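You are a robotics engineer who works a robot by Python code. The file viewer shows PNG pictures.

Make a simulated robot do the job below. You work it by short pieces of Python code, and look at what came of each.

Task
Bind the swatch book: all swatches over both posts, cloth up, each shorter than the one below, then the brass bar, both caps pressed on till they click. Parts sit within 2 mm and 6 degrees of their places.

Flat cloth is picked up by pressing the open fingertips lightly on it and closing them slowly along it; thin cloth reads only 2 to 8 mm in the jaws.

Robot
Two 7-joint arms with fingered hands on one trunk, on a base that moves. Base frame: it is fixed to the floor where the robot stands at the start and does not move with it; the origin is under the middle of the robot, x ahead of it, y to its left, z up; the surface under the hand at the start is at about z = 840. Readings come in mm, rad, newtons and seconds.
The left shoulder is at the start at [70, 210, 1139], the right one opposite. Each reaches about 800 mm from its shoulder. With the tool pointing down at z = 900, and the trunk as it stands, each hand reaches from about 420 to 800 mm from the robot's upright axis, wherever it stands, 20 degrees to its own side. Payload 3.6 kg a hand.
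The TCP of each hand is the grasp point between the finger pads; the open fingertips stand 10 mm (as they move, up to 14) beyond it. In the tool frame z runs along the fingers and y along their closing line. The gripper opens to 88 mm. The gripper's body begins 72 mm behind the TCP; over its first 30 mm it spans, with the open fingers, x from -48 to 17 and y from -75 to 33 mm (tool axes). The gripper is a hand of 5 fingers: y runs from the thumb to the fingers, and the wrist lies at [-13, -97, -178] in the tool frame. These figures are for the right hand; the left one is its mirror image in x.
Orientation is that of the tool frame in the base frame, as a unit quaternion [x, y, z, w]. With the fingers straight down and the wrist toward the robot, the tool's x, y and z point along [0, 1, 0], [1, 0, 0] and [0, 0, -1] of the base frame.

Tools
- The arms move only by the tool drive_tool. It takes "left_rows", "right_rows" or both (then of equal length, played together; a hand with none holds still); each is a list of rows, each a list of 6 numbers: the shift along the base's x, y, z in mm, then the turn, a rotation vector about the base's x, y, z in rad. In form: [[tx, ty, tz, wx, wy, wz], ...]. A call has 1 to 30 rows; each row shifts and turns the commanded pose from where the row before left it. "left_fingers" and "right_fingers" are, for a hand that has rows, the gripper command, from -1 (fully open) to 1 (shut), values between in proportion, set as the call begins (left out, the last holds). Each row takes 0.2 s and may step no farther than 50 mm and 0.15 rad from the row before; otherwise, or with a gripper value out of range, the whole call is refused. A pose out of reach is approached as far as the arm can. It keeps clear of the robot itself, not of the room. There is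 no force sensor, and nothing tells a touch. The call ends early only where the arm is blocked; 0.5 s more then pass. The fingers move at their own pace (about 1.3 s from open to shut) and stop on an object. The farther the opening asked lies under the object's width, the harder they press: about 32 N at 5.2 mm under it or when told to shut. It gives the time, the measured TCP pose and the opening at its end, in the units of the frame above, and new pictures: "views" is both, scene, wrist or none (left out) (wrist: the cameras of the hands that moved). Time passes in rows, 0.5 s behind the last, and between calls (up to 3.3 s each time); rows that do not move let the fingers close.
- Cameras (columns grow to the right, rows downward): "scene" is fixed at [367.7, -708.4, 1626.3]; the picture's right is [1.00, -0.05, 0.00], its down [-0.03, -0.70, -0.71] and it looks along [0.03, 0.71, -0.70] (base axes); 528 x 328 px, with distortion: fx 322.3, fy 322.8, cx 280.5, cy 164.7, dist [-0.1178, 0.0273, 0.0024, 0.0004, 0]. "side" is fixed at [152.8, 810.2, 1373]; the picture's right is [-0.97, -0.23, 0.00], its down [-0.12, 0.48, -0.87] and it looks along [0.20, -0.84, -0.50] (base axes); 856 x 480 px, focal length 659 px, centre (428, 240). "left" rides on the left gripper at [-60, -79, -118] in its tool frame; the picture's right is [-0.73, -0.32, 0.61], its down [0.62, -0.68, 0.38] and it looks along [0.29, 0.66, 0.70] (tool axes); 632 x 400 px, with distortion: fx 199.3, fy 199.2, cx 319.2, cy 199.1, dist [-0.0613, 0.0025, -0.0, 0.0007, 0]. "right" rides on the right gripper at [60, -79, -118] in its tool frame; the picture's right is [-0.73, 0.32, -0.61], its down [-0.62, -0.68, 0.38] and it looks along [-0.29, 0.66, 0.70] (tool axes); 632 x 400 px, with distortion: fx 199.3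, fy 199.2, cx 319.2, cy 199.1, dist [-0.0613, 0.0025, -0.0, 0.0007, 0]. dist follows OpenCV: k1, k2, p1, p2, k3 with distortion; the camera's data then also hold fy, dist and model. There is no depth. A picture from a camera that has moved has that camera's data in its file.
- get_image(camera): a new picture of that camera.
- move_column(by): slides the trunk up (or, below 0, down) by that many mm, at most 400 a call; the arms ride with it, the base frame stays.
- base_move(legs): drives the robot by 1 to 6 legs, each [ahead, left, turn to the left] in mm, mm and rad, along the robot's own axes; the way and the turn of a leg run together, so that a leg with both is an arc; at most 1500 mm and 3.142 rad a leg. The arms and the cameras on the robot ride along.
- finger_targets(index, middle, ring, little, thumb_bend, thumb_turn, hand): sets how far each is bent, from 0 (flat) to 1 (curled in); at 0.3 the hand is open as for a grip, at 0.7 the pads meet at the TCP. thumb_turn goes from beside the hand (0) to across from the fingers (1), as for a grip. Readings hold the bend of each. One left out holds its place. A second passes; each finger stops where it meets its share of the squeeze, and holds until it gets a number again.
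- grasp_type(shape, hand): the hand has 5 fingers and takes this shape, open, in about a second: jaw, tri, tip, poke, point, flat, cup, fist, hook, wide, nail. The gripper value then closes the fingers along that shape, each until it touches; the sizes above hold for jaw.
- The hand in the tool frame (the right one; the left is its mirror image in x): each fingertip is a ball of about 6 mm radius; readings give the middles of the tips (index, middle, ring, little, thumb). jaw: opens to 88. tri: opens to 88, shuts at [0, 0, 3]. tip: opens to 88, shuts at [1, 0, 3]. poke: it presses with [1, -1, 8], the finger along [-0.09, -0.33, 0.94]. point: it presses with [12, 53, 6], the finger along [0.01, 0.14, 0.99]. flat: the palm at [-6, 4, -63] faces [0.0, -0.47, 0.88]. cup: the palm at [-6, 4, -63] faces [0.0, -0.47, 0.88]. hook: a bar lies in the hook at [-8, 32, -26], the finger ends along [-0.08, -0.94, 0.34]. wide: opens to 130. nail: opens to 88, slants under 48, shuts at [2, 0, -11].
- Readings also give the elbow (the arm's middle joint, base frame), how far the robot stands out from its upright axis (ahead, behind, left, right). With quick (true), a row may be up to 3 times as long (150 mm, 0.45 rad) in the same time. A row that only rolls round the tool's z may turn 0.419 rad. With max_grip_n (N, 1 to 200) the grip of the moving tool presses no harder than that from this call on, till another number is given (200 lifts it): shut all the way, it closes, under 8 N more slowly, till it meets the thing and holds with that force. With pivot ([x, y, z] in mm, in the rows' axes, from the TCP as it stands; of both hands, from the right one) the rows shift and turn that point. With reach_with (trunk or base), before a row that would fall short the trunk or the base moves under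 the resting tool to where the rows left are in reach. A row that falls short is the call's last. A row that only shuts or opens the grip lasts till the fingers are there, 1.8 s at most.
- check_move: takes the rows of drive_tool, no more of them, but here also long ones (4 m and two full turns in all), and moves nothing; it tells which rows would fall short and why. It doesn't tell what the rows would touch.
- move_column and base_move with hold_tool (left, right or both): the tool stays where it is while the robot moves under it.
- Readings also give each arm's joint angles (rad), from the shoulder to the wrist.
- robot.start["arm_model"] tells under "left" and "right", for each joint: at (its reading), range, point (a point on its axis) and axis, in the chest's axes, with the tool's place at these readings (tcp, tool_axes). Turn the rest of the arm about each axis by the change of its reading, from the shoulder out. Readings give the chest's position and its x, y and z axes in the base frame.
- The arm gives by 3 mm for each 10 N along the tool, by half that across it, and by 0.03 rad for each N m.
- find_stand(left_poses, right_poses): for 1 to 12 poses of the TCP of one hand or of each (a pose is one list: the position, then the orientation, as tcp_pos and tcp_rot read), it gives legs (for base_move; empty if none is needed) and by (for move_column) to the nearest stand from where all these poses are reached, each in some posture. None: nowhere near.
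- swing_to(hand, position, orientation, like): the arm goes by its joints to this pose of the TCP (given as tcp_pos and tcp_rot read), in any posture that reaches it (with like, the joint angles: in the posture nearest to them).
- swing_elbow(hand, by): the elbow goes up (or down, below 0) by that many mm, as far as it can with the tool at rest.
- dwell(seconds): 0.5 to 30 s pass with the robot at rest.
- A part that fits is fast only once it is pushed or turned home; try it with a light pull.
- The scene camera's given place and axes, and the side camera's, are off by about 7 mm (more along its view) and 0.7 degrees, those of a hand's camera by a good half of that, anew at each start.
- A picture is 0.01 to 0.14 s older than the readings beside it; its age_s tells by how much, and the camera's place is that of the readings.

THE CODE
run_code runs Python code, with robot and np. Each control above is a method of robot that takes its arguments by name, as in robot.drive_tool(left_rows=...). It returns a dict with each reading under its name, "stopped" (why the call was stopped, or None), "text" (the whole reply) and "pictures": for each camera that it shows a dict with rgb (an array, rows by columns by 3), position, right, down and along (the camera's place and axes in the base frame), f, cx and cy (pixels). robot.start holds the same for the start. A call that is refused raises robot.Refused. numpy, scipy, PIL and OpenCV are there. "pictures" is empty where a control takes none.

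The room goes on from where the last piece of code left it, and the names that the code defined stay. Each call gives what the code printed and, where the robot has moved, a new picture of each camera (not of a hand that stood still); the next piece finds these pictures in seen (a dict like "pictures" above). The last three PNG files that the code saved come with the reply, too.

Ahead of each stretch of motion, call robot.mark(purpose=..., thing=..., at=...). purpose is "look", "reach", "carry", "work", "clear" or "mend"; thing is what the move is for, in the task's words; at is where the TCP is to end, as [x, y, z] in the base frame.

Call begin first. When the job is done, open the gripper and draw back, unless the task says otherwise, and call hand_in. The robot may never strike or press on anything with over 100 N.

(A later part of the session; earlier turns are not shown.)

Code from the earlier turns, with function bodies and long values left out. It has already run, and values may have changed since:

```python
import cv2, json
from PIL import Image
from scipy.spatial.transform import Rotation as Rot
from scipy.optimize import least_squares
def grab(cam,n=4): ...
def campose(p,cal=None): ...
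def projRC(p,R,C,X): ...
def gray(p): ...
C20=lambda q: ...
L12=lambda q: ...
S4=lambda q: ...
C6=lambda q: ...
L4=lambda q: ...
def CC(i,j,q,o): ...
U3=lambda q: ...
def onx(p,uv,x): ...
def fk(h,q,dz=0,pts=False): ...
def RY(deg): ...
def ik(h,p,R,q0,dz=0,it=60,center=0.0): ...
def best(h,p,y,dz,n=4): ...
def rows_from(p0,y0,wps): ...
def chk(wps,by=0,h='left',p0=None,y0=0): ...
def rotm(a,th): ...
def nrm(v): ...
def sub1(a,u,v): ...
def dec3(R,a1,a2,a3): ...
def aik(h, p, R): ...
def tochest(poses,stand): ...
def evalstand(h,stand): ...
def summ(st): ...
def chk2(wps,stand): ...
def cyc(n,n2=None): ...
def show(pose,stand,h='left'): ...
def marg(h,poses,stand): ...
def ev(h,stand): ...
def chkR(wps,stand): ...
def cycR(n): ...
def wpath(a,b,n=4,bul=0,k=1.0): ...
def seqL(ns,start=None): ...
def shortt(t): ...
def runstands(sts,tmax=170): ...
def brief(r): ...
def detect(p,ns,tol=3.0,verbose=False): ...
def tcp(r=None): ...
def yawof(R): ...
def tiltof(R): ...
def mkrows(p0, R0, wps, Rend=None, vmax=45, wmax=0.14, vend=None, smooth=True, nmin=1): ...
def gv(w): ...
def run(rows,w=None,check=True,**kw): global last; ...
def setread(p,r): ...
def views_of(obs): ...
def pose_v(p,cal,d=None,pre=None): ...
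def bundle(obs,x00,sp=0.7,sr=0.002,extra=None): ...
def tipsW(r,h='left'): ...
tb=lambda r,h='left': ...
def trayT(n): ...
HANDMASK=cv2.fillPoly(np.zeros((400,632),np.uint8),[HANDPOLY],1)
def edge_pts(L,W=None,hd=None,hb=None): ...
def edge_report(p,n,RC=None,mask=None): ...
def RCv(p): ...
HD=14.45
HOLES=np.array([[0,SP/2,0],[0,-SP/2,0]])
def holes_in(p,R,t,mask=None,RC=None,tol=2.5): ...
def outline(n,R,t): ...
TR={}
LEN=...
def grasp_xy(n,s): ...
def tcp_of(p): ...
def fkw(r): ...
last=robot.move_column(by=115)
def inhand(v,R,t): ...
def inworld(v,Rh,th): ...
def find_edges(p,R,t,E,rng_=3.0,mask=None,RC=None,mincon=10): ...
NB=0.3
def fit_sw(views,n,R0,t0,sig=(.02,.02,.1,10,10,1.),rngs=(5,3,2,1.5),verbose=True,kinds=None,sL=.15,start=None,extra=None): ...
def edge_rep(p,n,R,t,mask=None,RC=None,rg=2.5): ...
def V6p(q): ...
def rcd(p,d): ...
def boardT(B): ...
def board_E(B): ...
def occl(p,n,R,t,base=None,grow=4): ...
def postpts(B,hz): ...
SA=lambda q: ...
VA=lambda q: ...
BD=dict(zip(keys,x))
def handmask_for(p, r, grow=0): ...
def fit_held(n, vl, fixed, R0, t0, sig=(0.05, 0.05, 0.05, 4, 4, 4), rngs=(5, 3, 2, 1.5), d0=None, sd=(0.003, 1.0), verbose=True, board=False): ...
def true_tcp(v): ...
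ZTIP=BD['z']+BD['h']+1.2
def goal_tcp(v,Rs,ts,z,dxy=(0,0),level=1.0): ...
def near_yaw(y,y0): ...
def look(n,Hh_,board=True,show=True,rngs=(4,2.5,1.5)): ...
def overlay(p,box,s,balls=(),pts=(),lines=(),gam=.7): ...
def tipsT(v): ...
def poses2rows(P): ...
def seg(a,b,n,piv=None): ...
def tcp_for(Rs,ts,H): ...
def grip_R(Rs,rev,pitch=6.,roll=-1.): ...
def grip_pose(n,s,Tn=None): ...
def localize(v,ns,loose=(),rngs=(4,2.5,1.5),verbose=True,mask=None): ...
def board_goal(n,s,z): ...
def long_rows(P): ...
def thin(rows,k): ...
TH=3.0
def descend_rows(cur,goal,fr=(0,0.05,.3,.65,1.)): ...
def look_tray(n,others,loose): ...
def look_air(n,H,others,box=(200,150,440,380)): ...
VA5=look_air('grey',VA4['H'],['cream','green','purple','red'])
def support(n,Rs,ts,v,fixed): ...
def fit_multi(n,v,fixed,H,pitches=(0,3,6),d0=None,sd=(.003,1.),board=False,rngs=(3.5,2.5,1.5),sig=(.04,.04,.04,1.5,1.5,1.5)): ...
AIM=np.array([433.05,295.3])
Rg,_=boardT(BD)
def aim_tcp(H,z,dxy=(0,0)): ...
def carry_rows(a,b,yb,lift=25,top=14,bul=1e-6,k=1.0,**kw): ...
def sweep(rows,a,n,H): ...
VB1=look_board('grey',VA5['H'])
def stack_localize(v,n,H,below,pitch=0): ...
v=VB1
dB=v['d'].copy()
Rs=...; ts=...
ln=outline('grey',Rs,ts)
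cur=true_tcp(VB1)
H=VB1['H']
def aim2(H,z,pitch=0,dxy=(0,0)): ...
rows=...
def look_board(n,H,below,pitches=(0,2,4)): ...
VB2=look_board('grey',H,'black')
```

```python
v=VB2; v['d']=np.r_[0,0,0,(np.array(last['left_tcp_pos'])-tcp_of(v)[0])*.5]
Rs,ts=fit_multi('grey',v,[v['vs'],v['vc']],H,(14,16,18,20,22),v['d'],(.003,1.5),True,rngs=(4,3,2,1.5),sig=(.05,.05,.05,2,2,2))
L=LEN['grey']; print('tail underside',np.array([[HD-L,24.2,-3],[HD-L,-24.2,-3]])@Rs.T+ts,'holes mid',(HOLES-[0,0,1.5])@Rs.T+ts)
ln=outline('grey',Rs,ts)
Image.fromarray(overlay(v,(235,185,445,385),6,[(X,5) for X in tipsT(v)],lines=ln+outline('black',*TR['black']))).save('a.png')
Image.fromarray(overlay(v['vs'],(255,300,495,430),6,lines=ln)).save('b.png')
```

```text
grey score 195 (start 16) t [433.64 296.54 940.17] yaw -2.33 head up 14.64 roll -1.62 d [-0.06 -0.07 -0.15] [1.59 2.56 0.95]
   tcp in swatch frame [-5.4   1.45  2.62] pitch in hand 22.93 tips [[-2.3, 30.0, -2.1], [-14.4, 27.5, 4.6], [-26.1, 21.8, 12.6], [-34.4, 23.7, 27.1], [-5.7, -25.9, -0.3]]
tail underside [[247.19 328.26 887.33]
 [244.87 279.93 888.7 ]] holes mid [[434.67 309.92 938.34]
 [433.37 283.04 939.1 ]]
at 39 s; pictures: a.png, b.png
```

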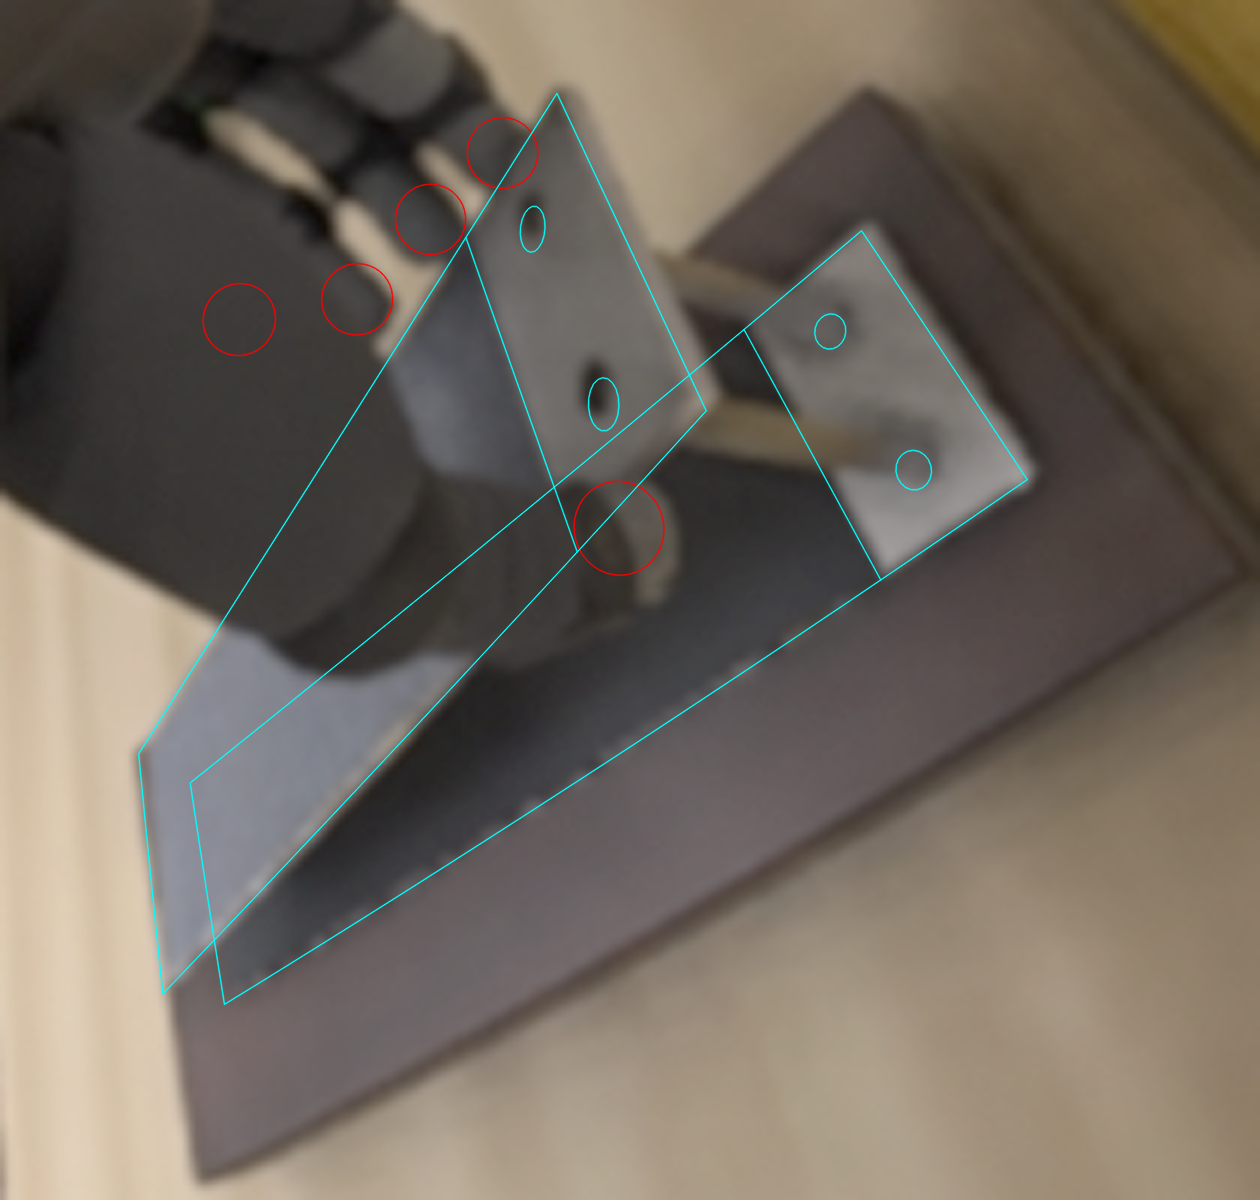

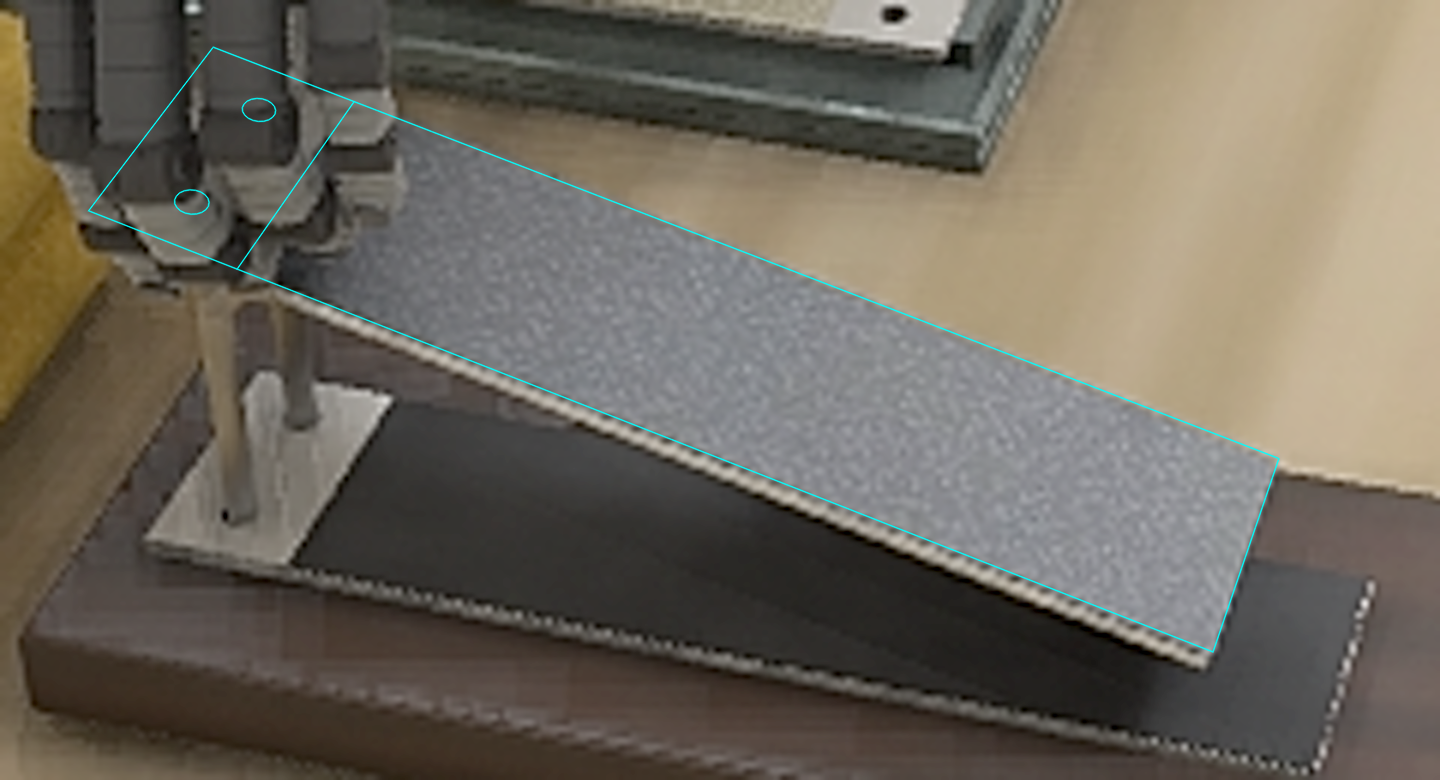

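```python
def zoom(p,box,s,gam=1.0,stretch=True):
    x0,y0,x1,y1=box; c=p['avg'][y0:y1,x0:x1].astype(np.float32)
    if stretch: lo,hi=np.percentile(c,[1,99.7]); c=np.clip((c-lo)/(hi-lo),0,1)
    else: c=c/255
    return (np.clip(cv2.resize(c,None,fx=s,fy=s,interpolation=cv2.INTER_CUBIC),0,1)**gam*255).astype(np.uint8)
VB2b=setread(grab('left',10),last)
Image.fromarray(zoom(VB2b,(305,192,415,290),14)).save('a.png')
Image.fromarray(zoom(VB1,(305,192,415,295),14)).save('b.png')
Image.fromarray(zoom(VB2['vc'],(225,85,305,140),16)).save('c.png')
```

```text
at 39 s; pictures: a.png, b.png, c.png
```

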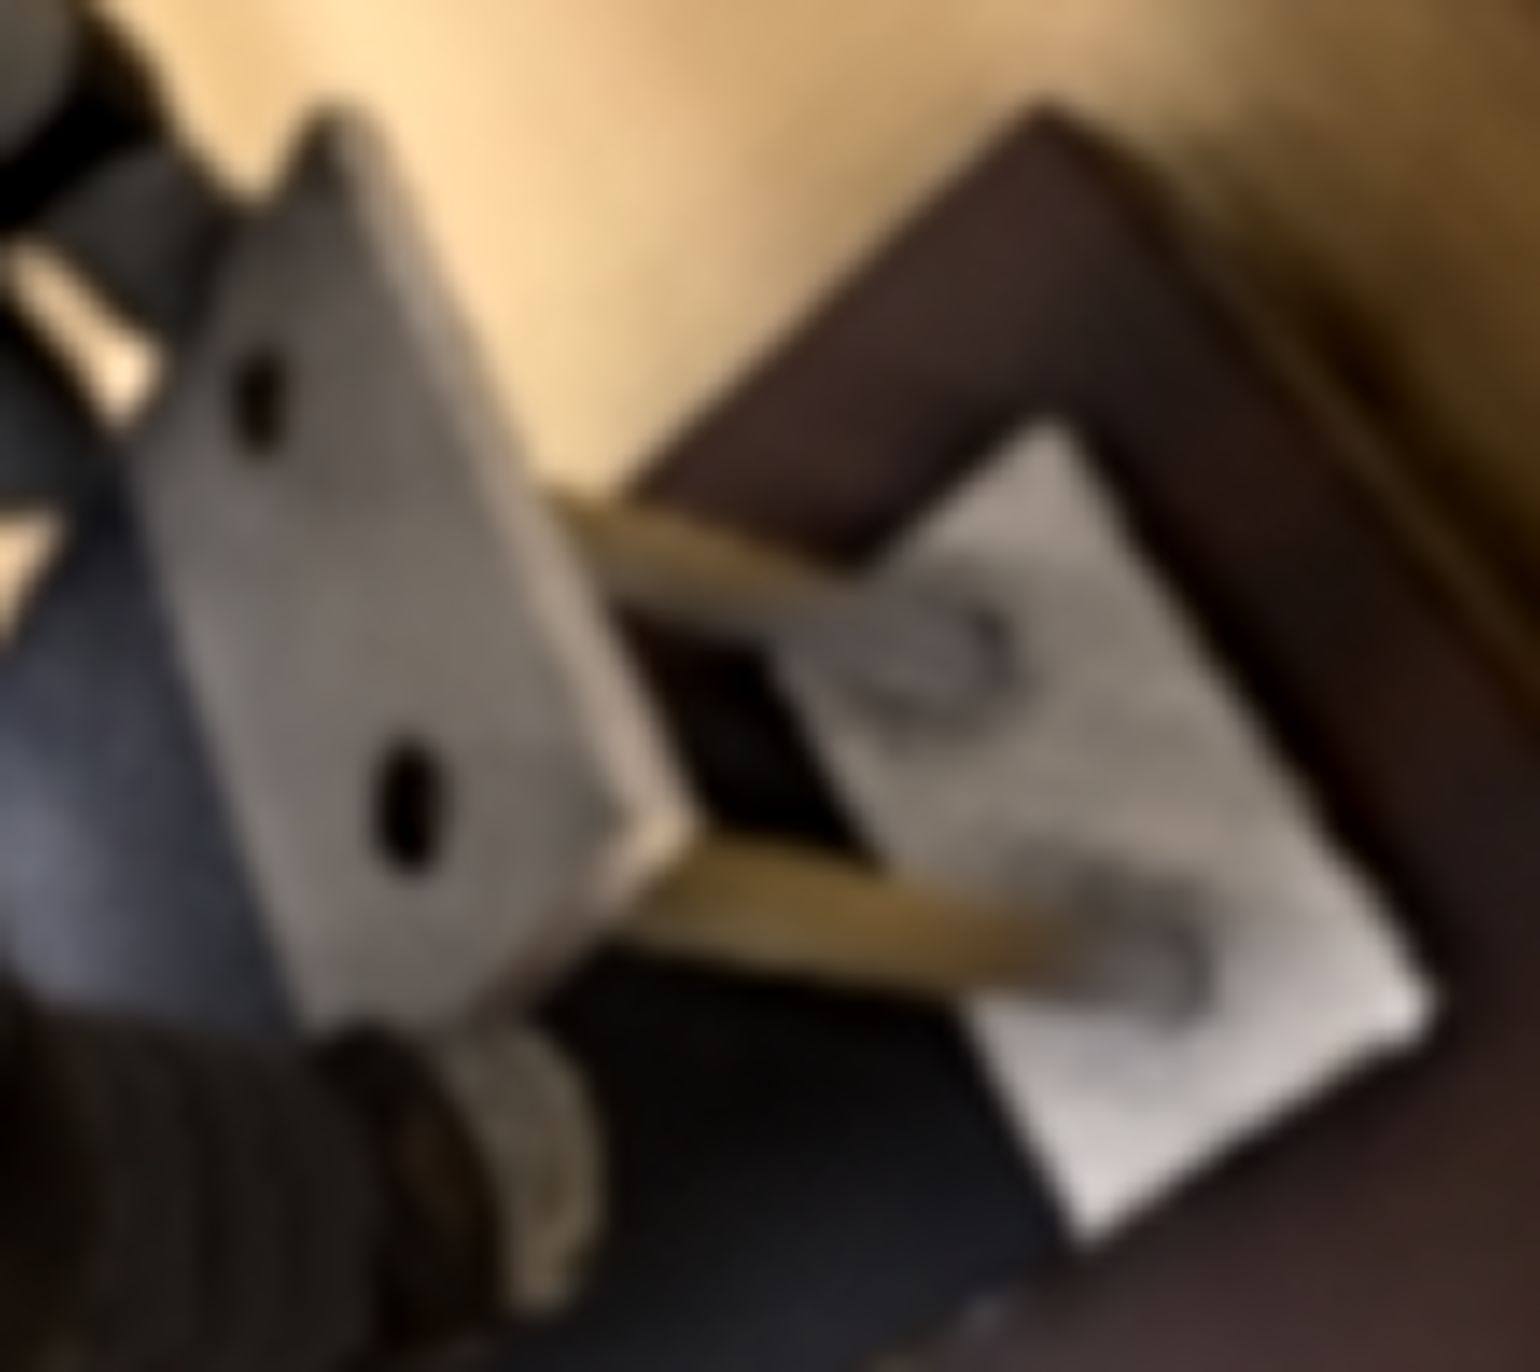

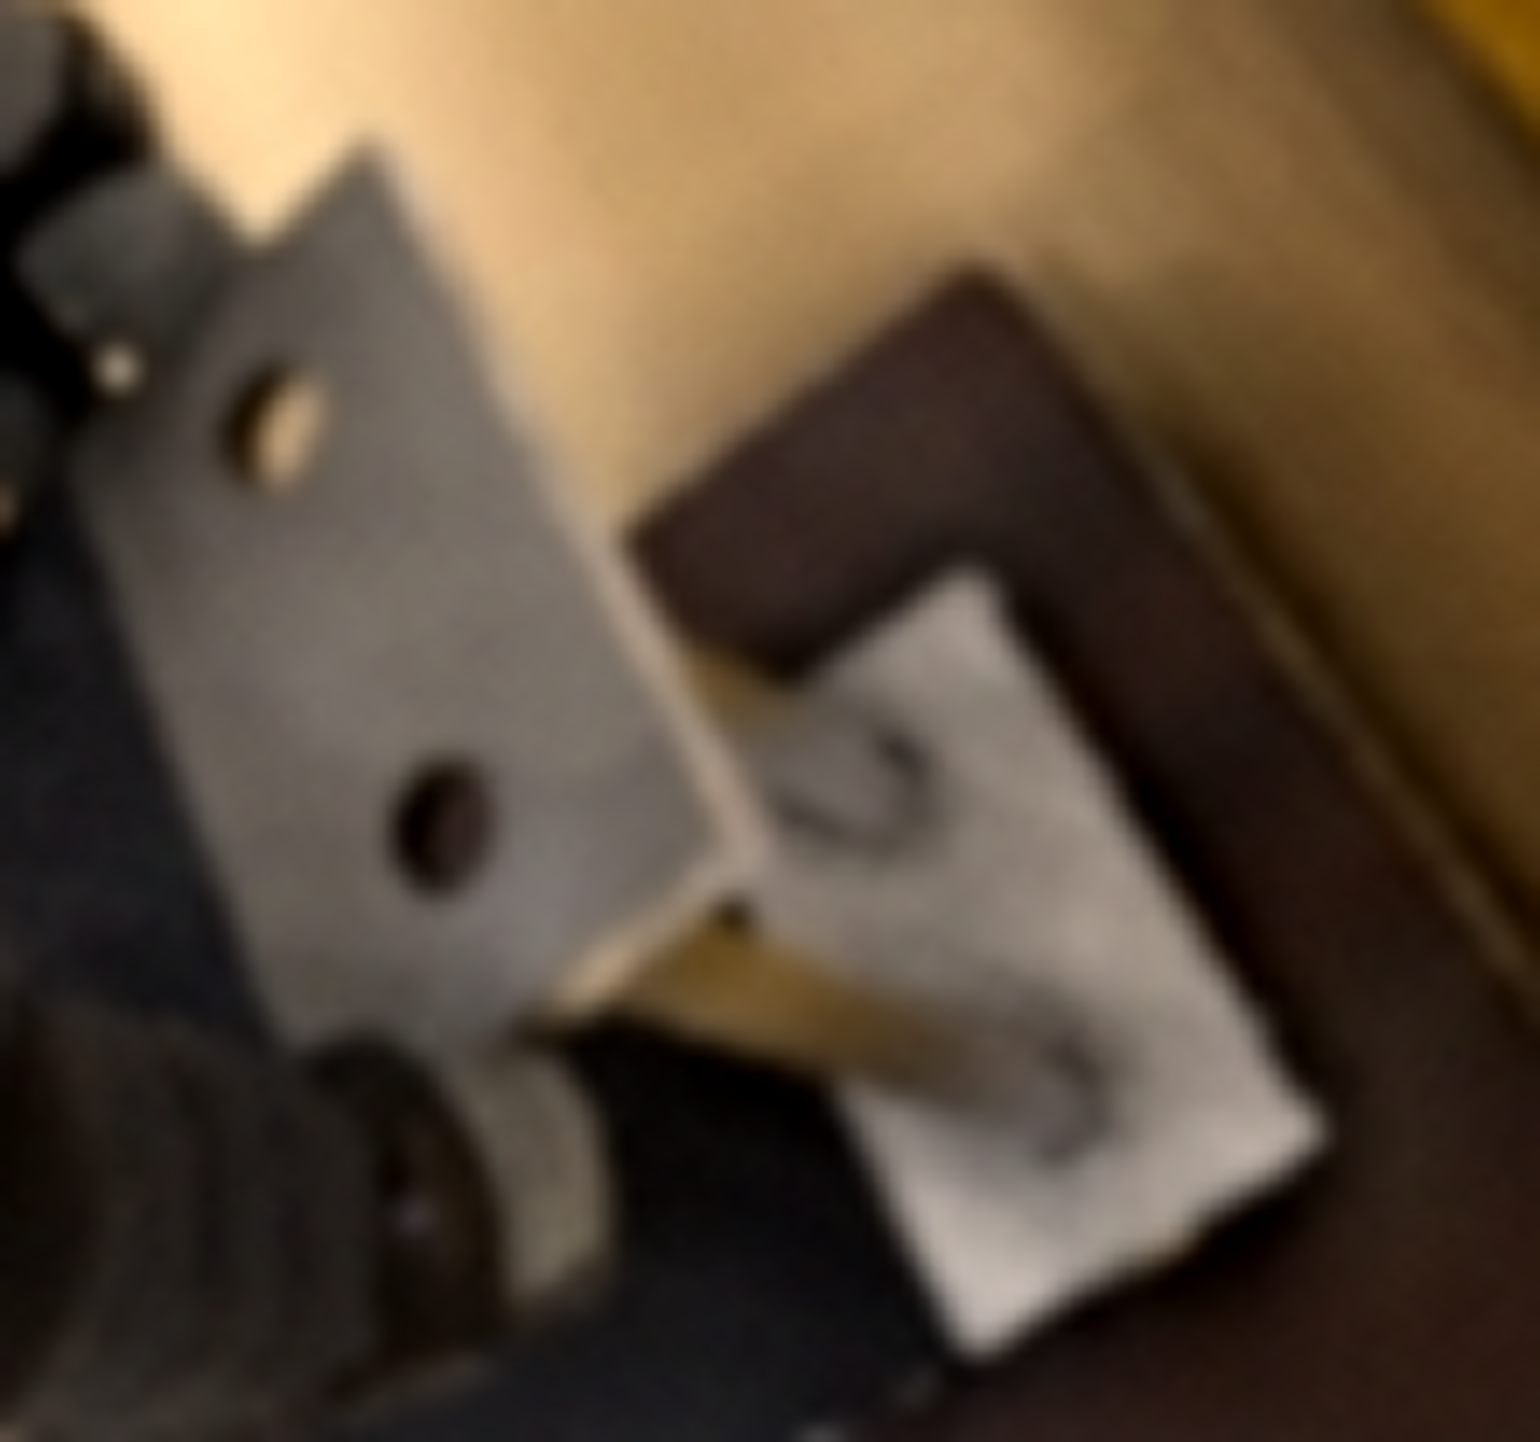

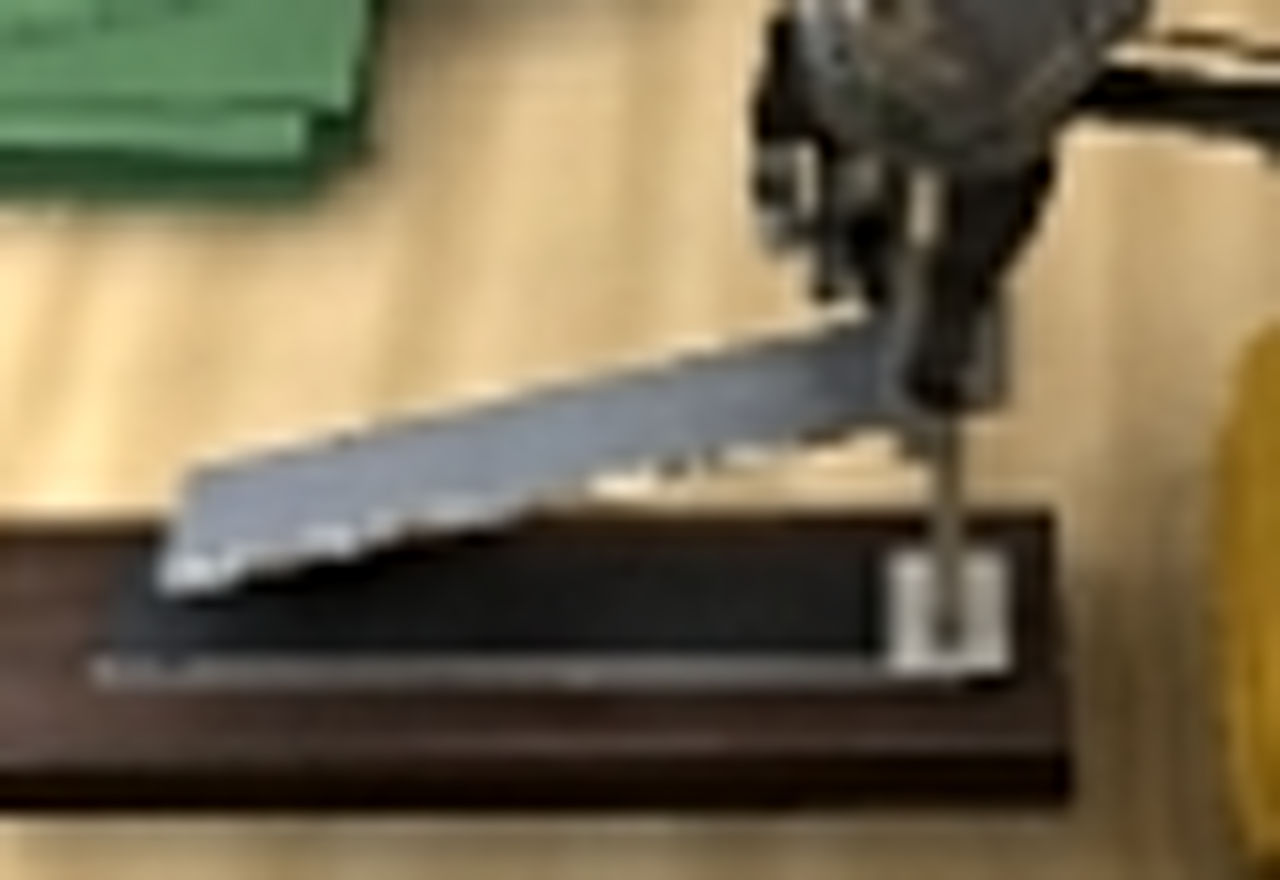

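```python
HANDPOLY=np.array([(0,175),(110,195),(200,160),(262,154),(296,170),(316,194),(322,207),(300,232),(310,260),(334,264),(348,267),(356,281),(353,296),(322,304),(284,302),(236,272),(215,310),(175,342),(175,400),(0,400)],np.int32)
HANDMASK=cv2.fillPoly(np.zeros((400,632),np.uint8),[HANDPOLY],1)
def holefit2(p,RC,R,t,i):
    # hole with dark far wall and see-through part of free brightness
    X=R@HOLES[i]+t; g=gray(p); u0=projRC(p,*RC,X)
    J=np.stack([projRC(p,*RC,X+R[:,k])-u0 for k in (0,1)],1); Ji=np.linalg.inv(J); sh=projRC(p,*RC,X-R[:,2]*TH)-u0
    n=int(np.abs(J).sum(1).max()*7+4); x0,y0=int(round(u0[0])),int(round(u0[1]))
    if x0-n<0 or y0-n<0 or x0+n>=g.shape[1] or y0+n>=g.shape[0]: return None
    G=cv2.GaussianBlur(g[y0-n:y0+n+1,x0-n:x0+n+1].astype(np.float32),(0,0),.8)
    ys,xs=np.mgrid[y0-n:y0+n+1,x0-n:x0+n+1]; pts=np.stack([xs.ravel(),ys.ravel()],1).astype(float)
    m=np.linalg.norm(pts-u0,axis=1)<3.8; u1=pts[m][G.ravel()[m].argmin()]-0*sh
    sb={'left':.55,'side':.35,'scene':.35}[p['name']]
    def disc(d):
        mm=d@Ji.T; rr=np.linalg.norm(mm,axis=1)+1e-6; gr=np.linalg.norm((mm/rr[:,None])@Ji,axis=1)+1e-6
        return 1/(1+np.exp(np.clip((rr-3.0)/gr/sb,-30,30)))
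    bestr=None
    for st in (u0,u1,u1-sh*.5):
        c=np.array(st,float)
        for it in range(2):
            ok=(np.linalg.norm((pts-c)@Ji.T,axis=1)<6.2)|(np.linalg.norm(pts-c,axis=1)<2.4); P_=pts[ok]; v=g[P_[:,1].astype(int),P_[:,0].astype(int)]
            def rs(c,full=False):
                a=disc(P_-c); b=a*disc(P_-c-sh); M=np.c_[1-a,a-b,b,(P_-c)*(1-a)[:,None]]
                M2=np.vstack([M,[0,.15,-.15,0,0]]); co=np.linalg.lstsq(M2,np.r_[v,0],rcond=None)[0]
                return (M@co-v,co) if full else M@co-v
            c=least_squares(rs,c,bounds=(u0-5,u0+5)).x
        r,co=rs(c,True); q=np.sqrt(np.mean(r**2))/max(co[0]-co[1],1e-3)
        if co[0]>40 and co[0]-co[1]>.25*co[0] and (bestr is None or q<bestr[1]): bestr=(c,q)
    return bestr
def holes_in(p,R,t,mask=None,RC=None,tol=2.5):
    out=[]; RC=RC or campose(p)
    for i in (0,1):
        u0=projRC(p,*RC,R@HOLES[i]+t); h,w=p['rgb'].shape[:2]
        if not(8<u0[0]<w-9 and 8<u0[1]<h-9): continue
        if mask is not None and mask[int(u0[1])-2:int(u0[1])+3,int(u0[0])-2:int(u0[0])+3].any(): continue
        b=holefit2(p,RC,R,t,i)
        if b is not None and b[1]<.16 and np.linalg.norm(b[0]-u0)<tol+1.5: out.append((i,b[0]))
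    return out
for nm,vv in (('VB1',VB1),('VB2',VB2)):
    for i in (0,1):
        b=holefit2(vv,rcd(vv,vv['d']),*vv['sw'],i); print(nm,i,None if b is None else ((b[0]-[305,192]+.5)*14-.5,round(b[1],3)))
def fit_held(n,vl,fixed,R0,t0,sig=(.05,.05,.05,4,4,4),rngs=(5,3,2,1.5),d0=None,sd=(.003,1.0),verbose=True,board=False,below=None,man=()):
    x=np.zeros(12); L=LEN[n]; d0=np.zeros(6) if d0 is None else d0; x[6:]=d0; sig=np.array(sig,float); below=below or BELOW
    pose=lambda x:(Rot.from_rotvec(x[:3]).as_matrix()@R0,t0+x[3:6])
    tl=tcp_of(vl)[0]; Rl,Cl=campose(vl); RCf={id(p):campose(p) for p in fixed}
    def rc(p,x):
        if p is not vl: return RCf[id(p)]
        Rd=Rot.from_rotvec(x[6:9]).as_matrix(); return Rd@Rl,Rd@(Cl-tl)+tl+x[9:]
    mks={id(p):handmask_for(p,vl['r']) for p in fixed}; mks[id(vl)]=HANDMASK
    for k_,rg0 in enumerate(rngs):
        R,t=pose(x); D=[]
        for p in [vl]+fixed:
            rg=rg0*(1 if p['name']!='scene' else .55); RC=rc(p,x); mk=mks[id(p)]; E=edge_pts(L)
            uv,nn,con,near=find_edges(p,R,t,E,rg,mk,RC); ok=np.isfinite(uv[:,0])
            if n=='white': ok&=E[:,4]!=3
            cl=np.isin(E[:,4],(0,1,4)); nr=near&(E[:,4]!=3)
            if p['name']=='scene': ok&=~nr
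            ok&=~(nr&~cl)
            s=np.where(near&cl,1.2,.45)*np.clip(20/np.maximum(con,1),1,3)*{'left':1,'side':1.6,'scene':1.8}[p['name']]
            E=E.copy(); E[:,:2]+=E[:,2:4]*np.where(nr,NB,0)[:,None]
            D.append((p,E[ok],uv[ok],nn[ok],s[ok],holes_in(p,R,t,mk,RC,rg) if (p['name']!='scene' and (k_ or len(rngs)==1)) else []))
        ST=[]
        if board:
            om=occl(vl,n,R,t,HANDMASK,9)
            E=board_E(BD); uv,nn,con,near=find_edges(vl,*boardT(BD),E,min(rg0,3.5),om,rc(vl,x),20); ok=np.isfinite(uv[:,0])&~near
            Rb,tb0=boardT(BD); ST.append((np.c_[E[ok,:2],np.zeros(ok.sum())]@Rb.T+tb0,uv[ok],nn[ok],np.full(ok.sum(),2.0)))
            if below:
                for a,b in zip(postpts(BD,TR[below][1][2]-BD['z']),postpts(BD,BD['h'])):
                    cv2.line(om,*[tuple(int(round(c)) for c in projRC(vl,*rc(vl,x),q)) for q in (a,b)],1,9)
                E=edge_pts(LEN[below]); E=np.vstack([E]+[E[np.isin(E[:,4],(2,3,5,6))]+np.c_[-E[np.isin(E[:,4],(2,3,5,6)),3],E[np.isin(E[:,4],(2,3,5,6)),2],np.zeros((np.isin(E[:,4],(2,3,5,6)).sum(),3))]])
                E=E[np.isin(E[:,4],(2,3,5,6))]; Rb,tb0=TR[below]
                uv,nn,con,near=find_edges(vl,Rb,tb0,E,min(rg0,3.5),om,rc(vl,x),20); ok=np.isfinite(uv[:,0])
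                if below!='black': ok&=~(near&(E[:,4]!=3))
                ST.append((np.c_[E[ok,:2],np.zeros(ok.sum())]@Rb.T+tb0,uv[ok],nn[ok],np.full(ok.sum(),.7)))
        def fd(x):
            R,t=pose(x); r=[]
            for p,E,uv,nn,s,hs in D:
                RC=rc(p,x); X=np.c_[E[:,:2],np.zeros(len(E))]@R.T+t
                r.append(((projRC(p,*RC,X)-uv)*nn).sum(1)/s)
            for X,uv,nn,s in ST: r.append(((projRC(vl,*rc(vl,x),X)-uv)*nn).sum(1)/s)
            return np.concatenate(r)
        def fh(x):
            R,t=pose(x); r=[np.zeros(0)]
            for p,E,uv,nn,s,hs in D:
                for i,u in hs: r.append((projRC(p,*rc(p,x),R@HOLES[i]+t)-u)/.2)
            for p,kind,X,u,s in man: r.append((projRC(p,*rc(p,x),(R@np.array(X,float)+t) if kind=='held' else np.array(X,float))-u)/s)
            return np.concatenate(r)
        c=max(1,rg0/1.5)
        def f(x):
            r=fd(x); r=np.sign(r)*c*np.sqrt(np.log1p((r/c)**2)); h=fh(x); h=np.sign(h)*4*np.sqrt(np.log1p((h/4)**2))
            return np.r_[x[:6]/sig,(x[6:9]-d0[:3])/sd[0],(x[9:]-d0[3:])/sd[1],r,h]
        so=least_squares(f,x,x_scale=[.01]*3+[1]*3+[.01]*3+[1]*3); x=so.x
    R,t=pose(x); sd_=np.sqrt(np.diag(np.linalg.inv(so.jac.T@so.jac)))
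    vl['info']='sd %s n %s static %s hole res %s'%(np.r_[np.degrees(sd_[:3]),sd_[3:6]],[(len(d[1]),len(d[5])) for d in D],[len(s[0]) for s in ST],(fh(x)*.2).round(1))
    if verbose: print(n,'t',t,'yaw %.2f'%np.degrees(np.arctan2(R[1,0],R[0,0])),'head up %.2f roll %.2f'%(np.degrees(np.arcsin(R[2,0])),np.degrees(np.arcsin(R[2,1]))),'d',np.degrees(x[6:9]),x[9:],vl['info'])
    vl['d']=x[6:].copy()
    return R,t
BELOW='black'
v=VB2; d0=np.r_[0,0,0,(np.array(last['left_tcp_pos'])-tcp_of(v)[0])*.5]
Rs,ts=fit_held('grey',v,[v['vs'],v['vc']],*v['sw'],sig=(.05,.05,.05,3,3,3),rngs=(4,3,2,1.5),d0=d0,sd=(.004,2),board=True)
print('holes mid - posts',(HOLES-[0,0,1.5])@Rs.T+ts-(HOLES@Rg.T+[*AIM,ZTIP]))
pl=[np.linspace(a,b,5) for a,b in zip(postpts(BD,4),postpts(BD,BD['h']+1.2))]
Image.fromarray(overlay(v,(305,192,415,290),14,lines=outline('grey',Rs,ts)+outline('black',*TR['black'])+pl)).save('a.png')
```

```text
VB1 0 (array([264.52, 423.81]), np.float64(0.075))
VB1 1 (array([441.42, 826.75]), np.float64(0.046))
VB2 0 (array([259.73, 400.49]), np.float64(0.061))
VB2 1 (array([410.  , 807.61]), np.float64(0.033))
grey t [433.5  296.95 940.57] yaw -2.19 head up 14.88 roll -2.31 d [ 0.16  0.01 -0.34] [-0.71  2.96 -1.24] sd [0.29 0.14 0.15 0.16 0.28 0.27] n [(102, 2), (135, 0), (74, 0)] static [23, 94] hole res [-0.2  0.   0.6  0.1]
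holes mid - posts [[1.21 1.54 3.64]
 [0.47 1.59 4.73]]
at 39 s; pictures: a.png
```

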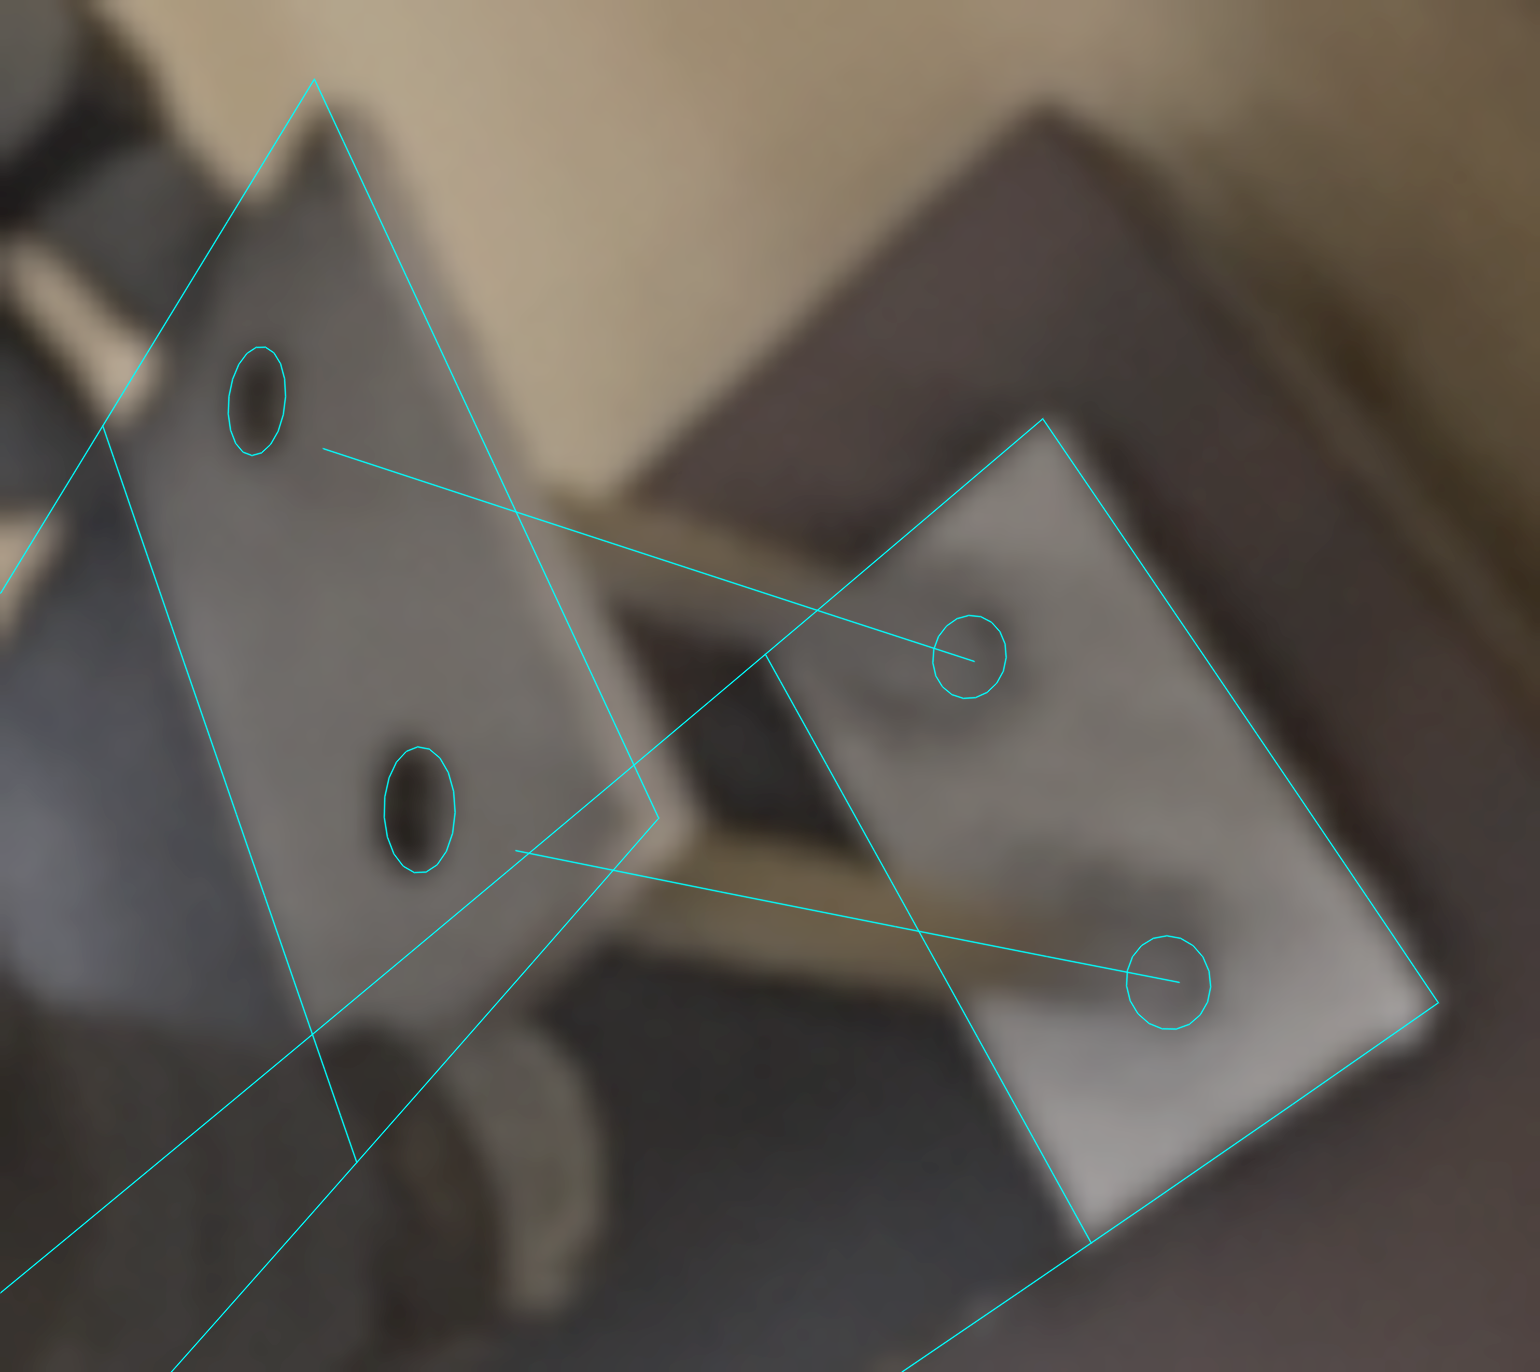

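```python
v=setread(grab('left',4),last); vs=grab('side',4); vc=grab('scene',4)
Image.fromarray(v['rgb']).resize((1264,800),Image.BICUBIC).save('a.png')
Image.fromarray(vs['rgb']).resize((1712,960),Image.BICUBIC).save('b.png')
Image.fromarray(vc['rgb']).resize((1584,984),Image.BICUBIC).save('c.png')
print(Rs,ts, VB2['d'])
```

```text
[[ 0.97  0.05 -0.25]
 [-0.04  1.    0.05]
 [ 0.26 -0.04  0.97]] [433.5  296.95 940.57] [ 0.    0.   -0.01 -0.71  2.96 -1.24]
at 39 s; pictures: a.png, b.png, c.png
```

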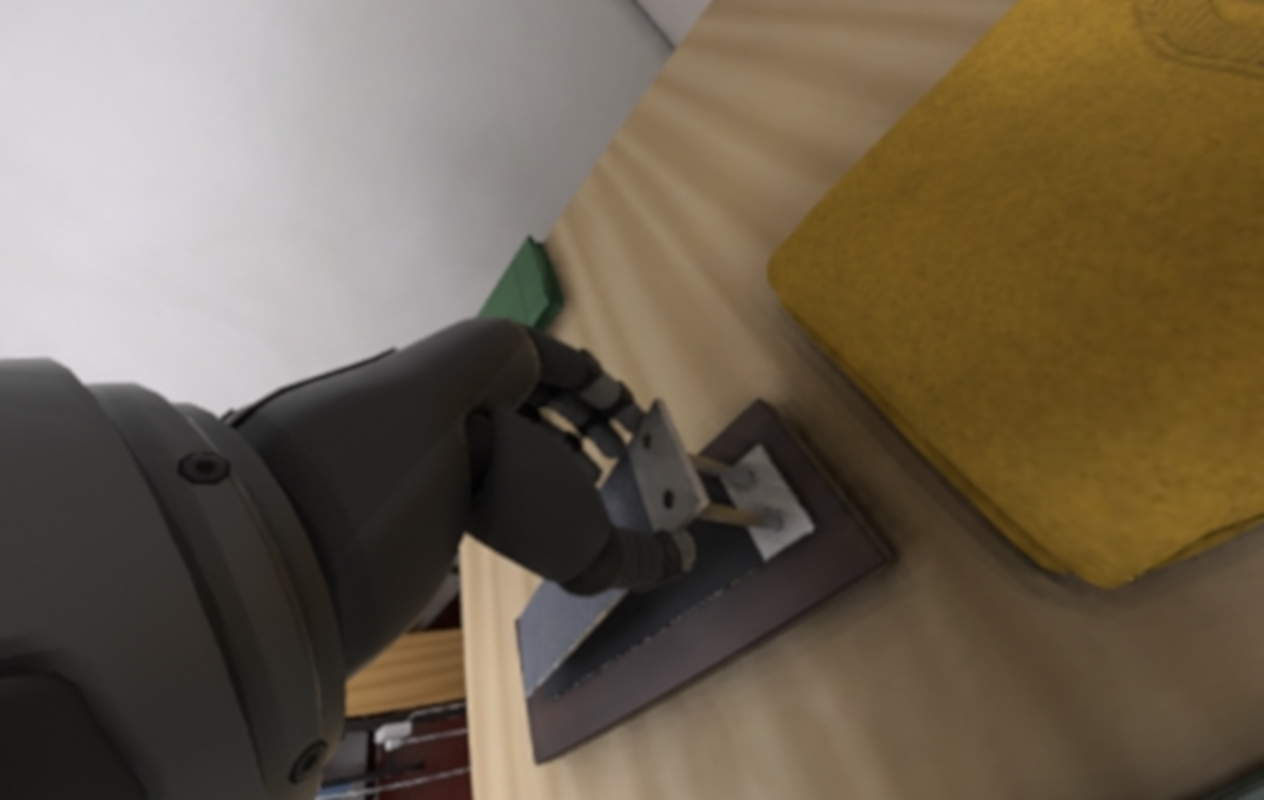

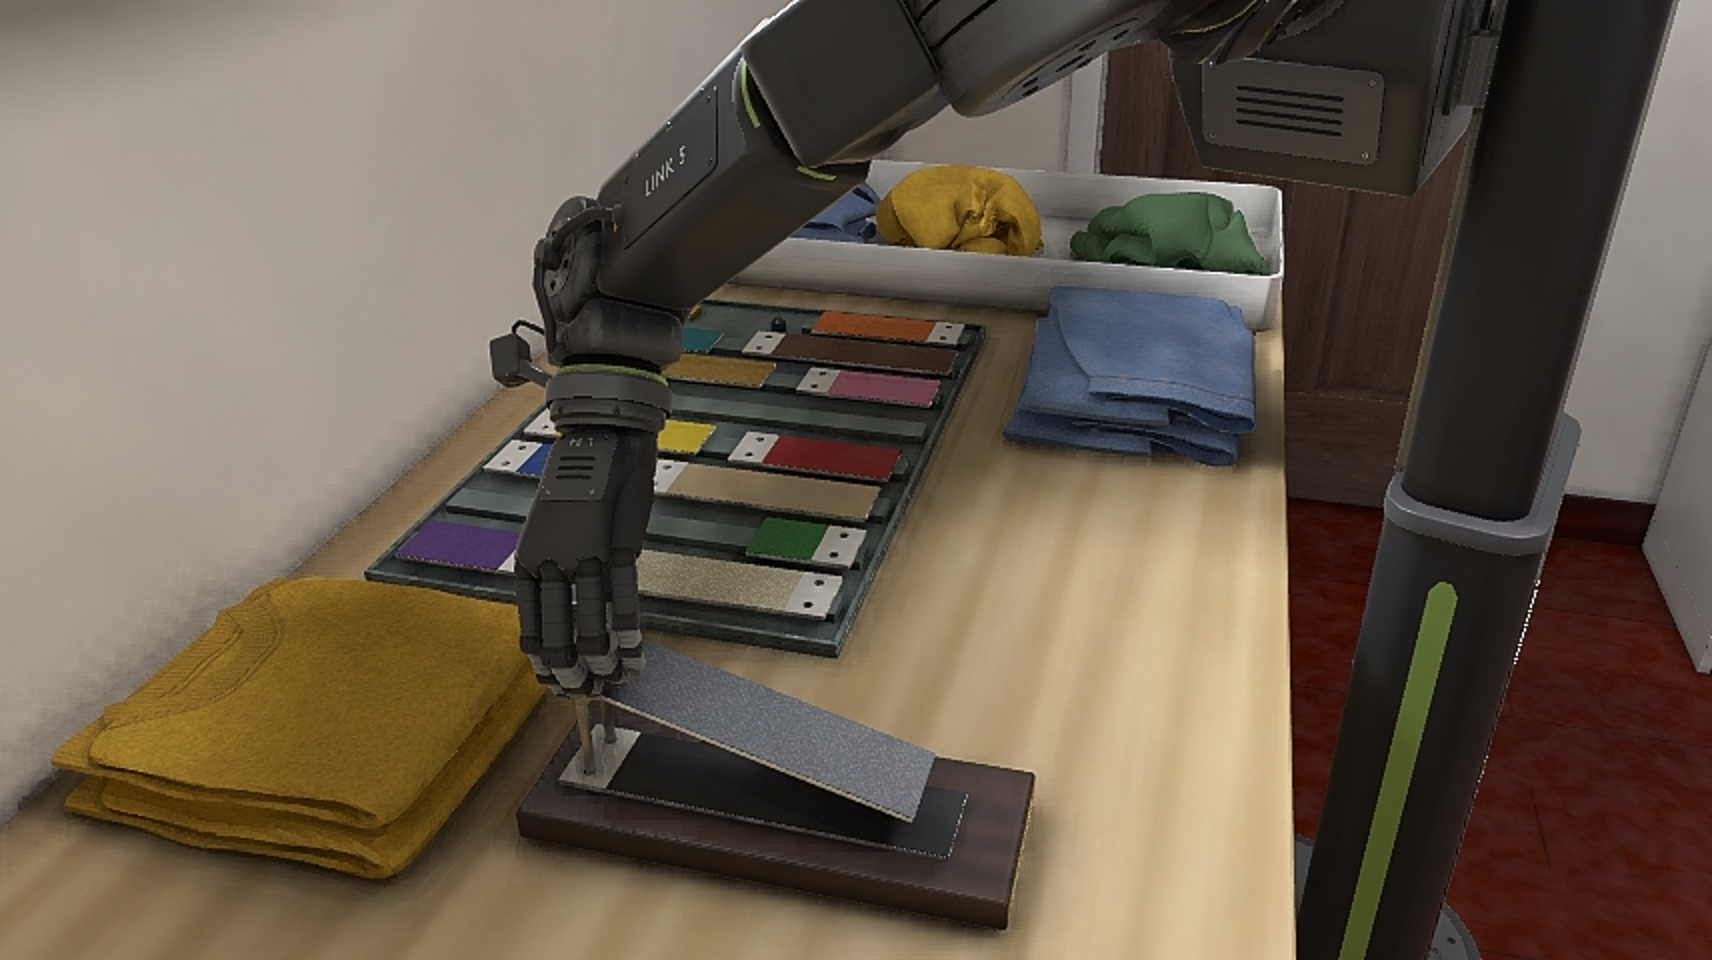

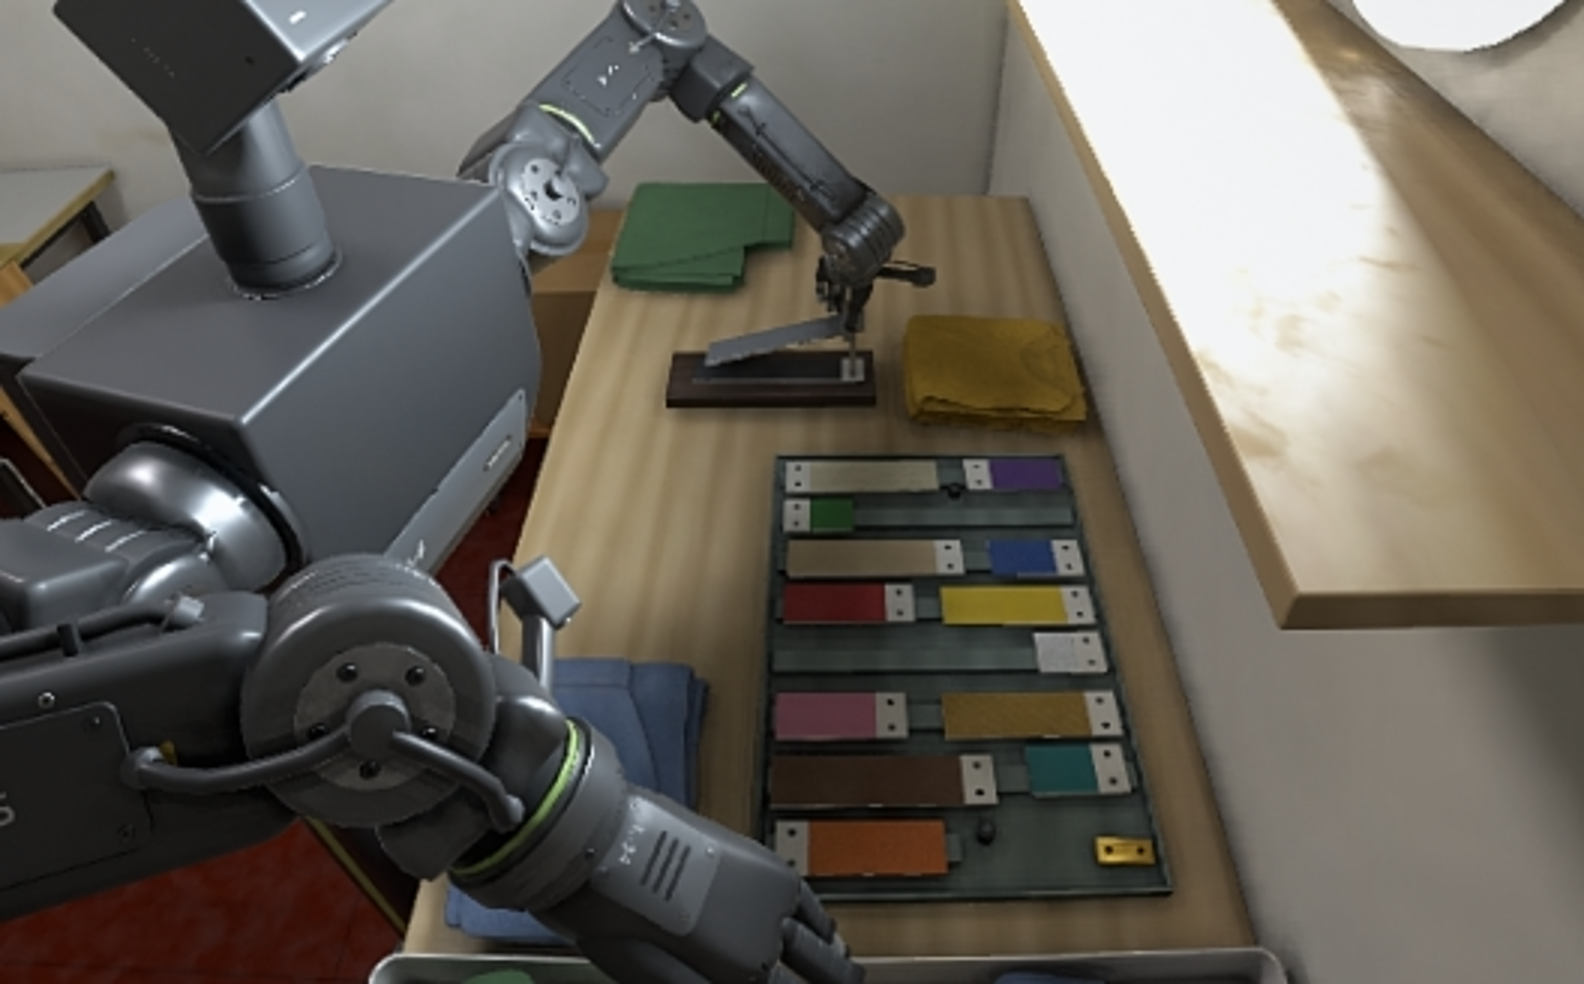

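```python
v['d']=VB2['d'].copy(); v['vs']=vs; v['vc']=vc
ln=outline('grey',Rs,ts); pl=[np.linspace(a,b,5) for a,b in zip(postpts(BD,TR['black'][1][2]-BD['z']),postpts(BD,BD['h']+1.2))]
box=(290,185,420,300)
Image.fromarray(np.hstack([zoom(v,box,7,.7),overlay(v,box,7,[(X,5) for X in tipsT(v)],lines=ln+pl+outline('black',*TR['black']))])).save('a.png')
box=(262,310,362,400)
Image.fromarray(np.hstack([zoom(vs,box,9,.7),overlay(vs,box,9,lines=ln+pl+outline('black',*TR['black']))])).save('b.png')
box=(262,92,302,132)
Image.fromarray(np.hstack([zoom(vc,box,20,.7),overlay(vc,box,20,lines=ln+pl+outline('black',*TR['black']))])).save('c.png')
print(true_tcp(v), (tipsT(v)-ts)@Rs)
```

```text
(array([425.53, 298.7 , 939.11]), array([[-0.99,  0.05, -0.14],
       [ 0.05,  1.  ,  0.02],
       [ 0.15,  0.01, -0.99]])) [[ -4.84  30.04  -3.65]
 [-16.91  27.44   3.15]
 [-28.66  21.77  11.15]
 [-36.81  23.53  25.66]
 [ -8.65 -25.85  -2.59]]
at 39 s; pictures: a.png, b.png, c.png
```

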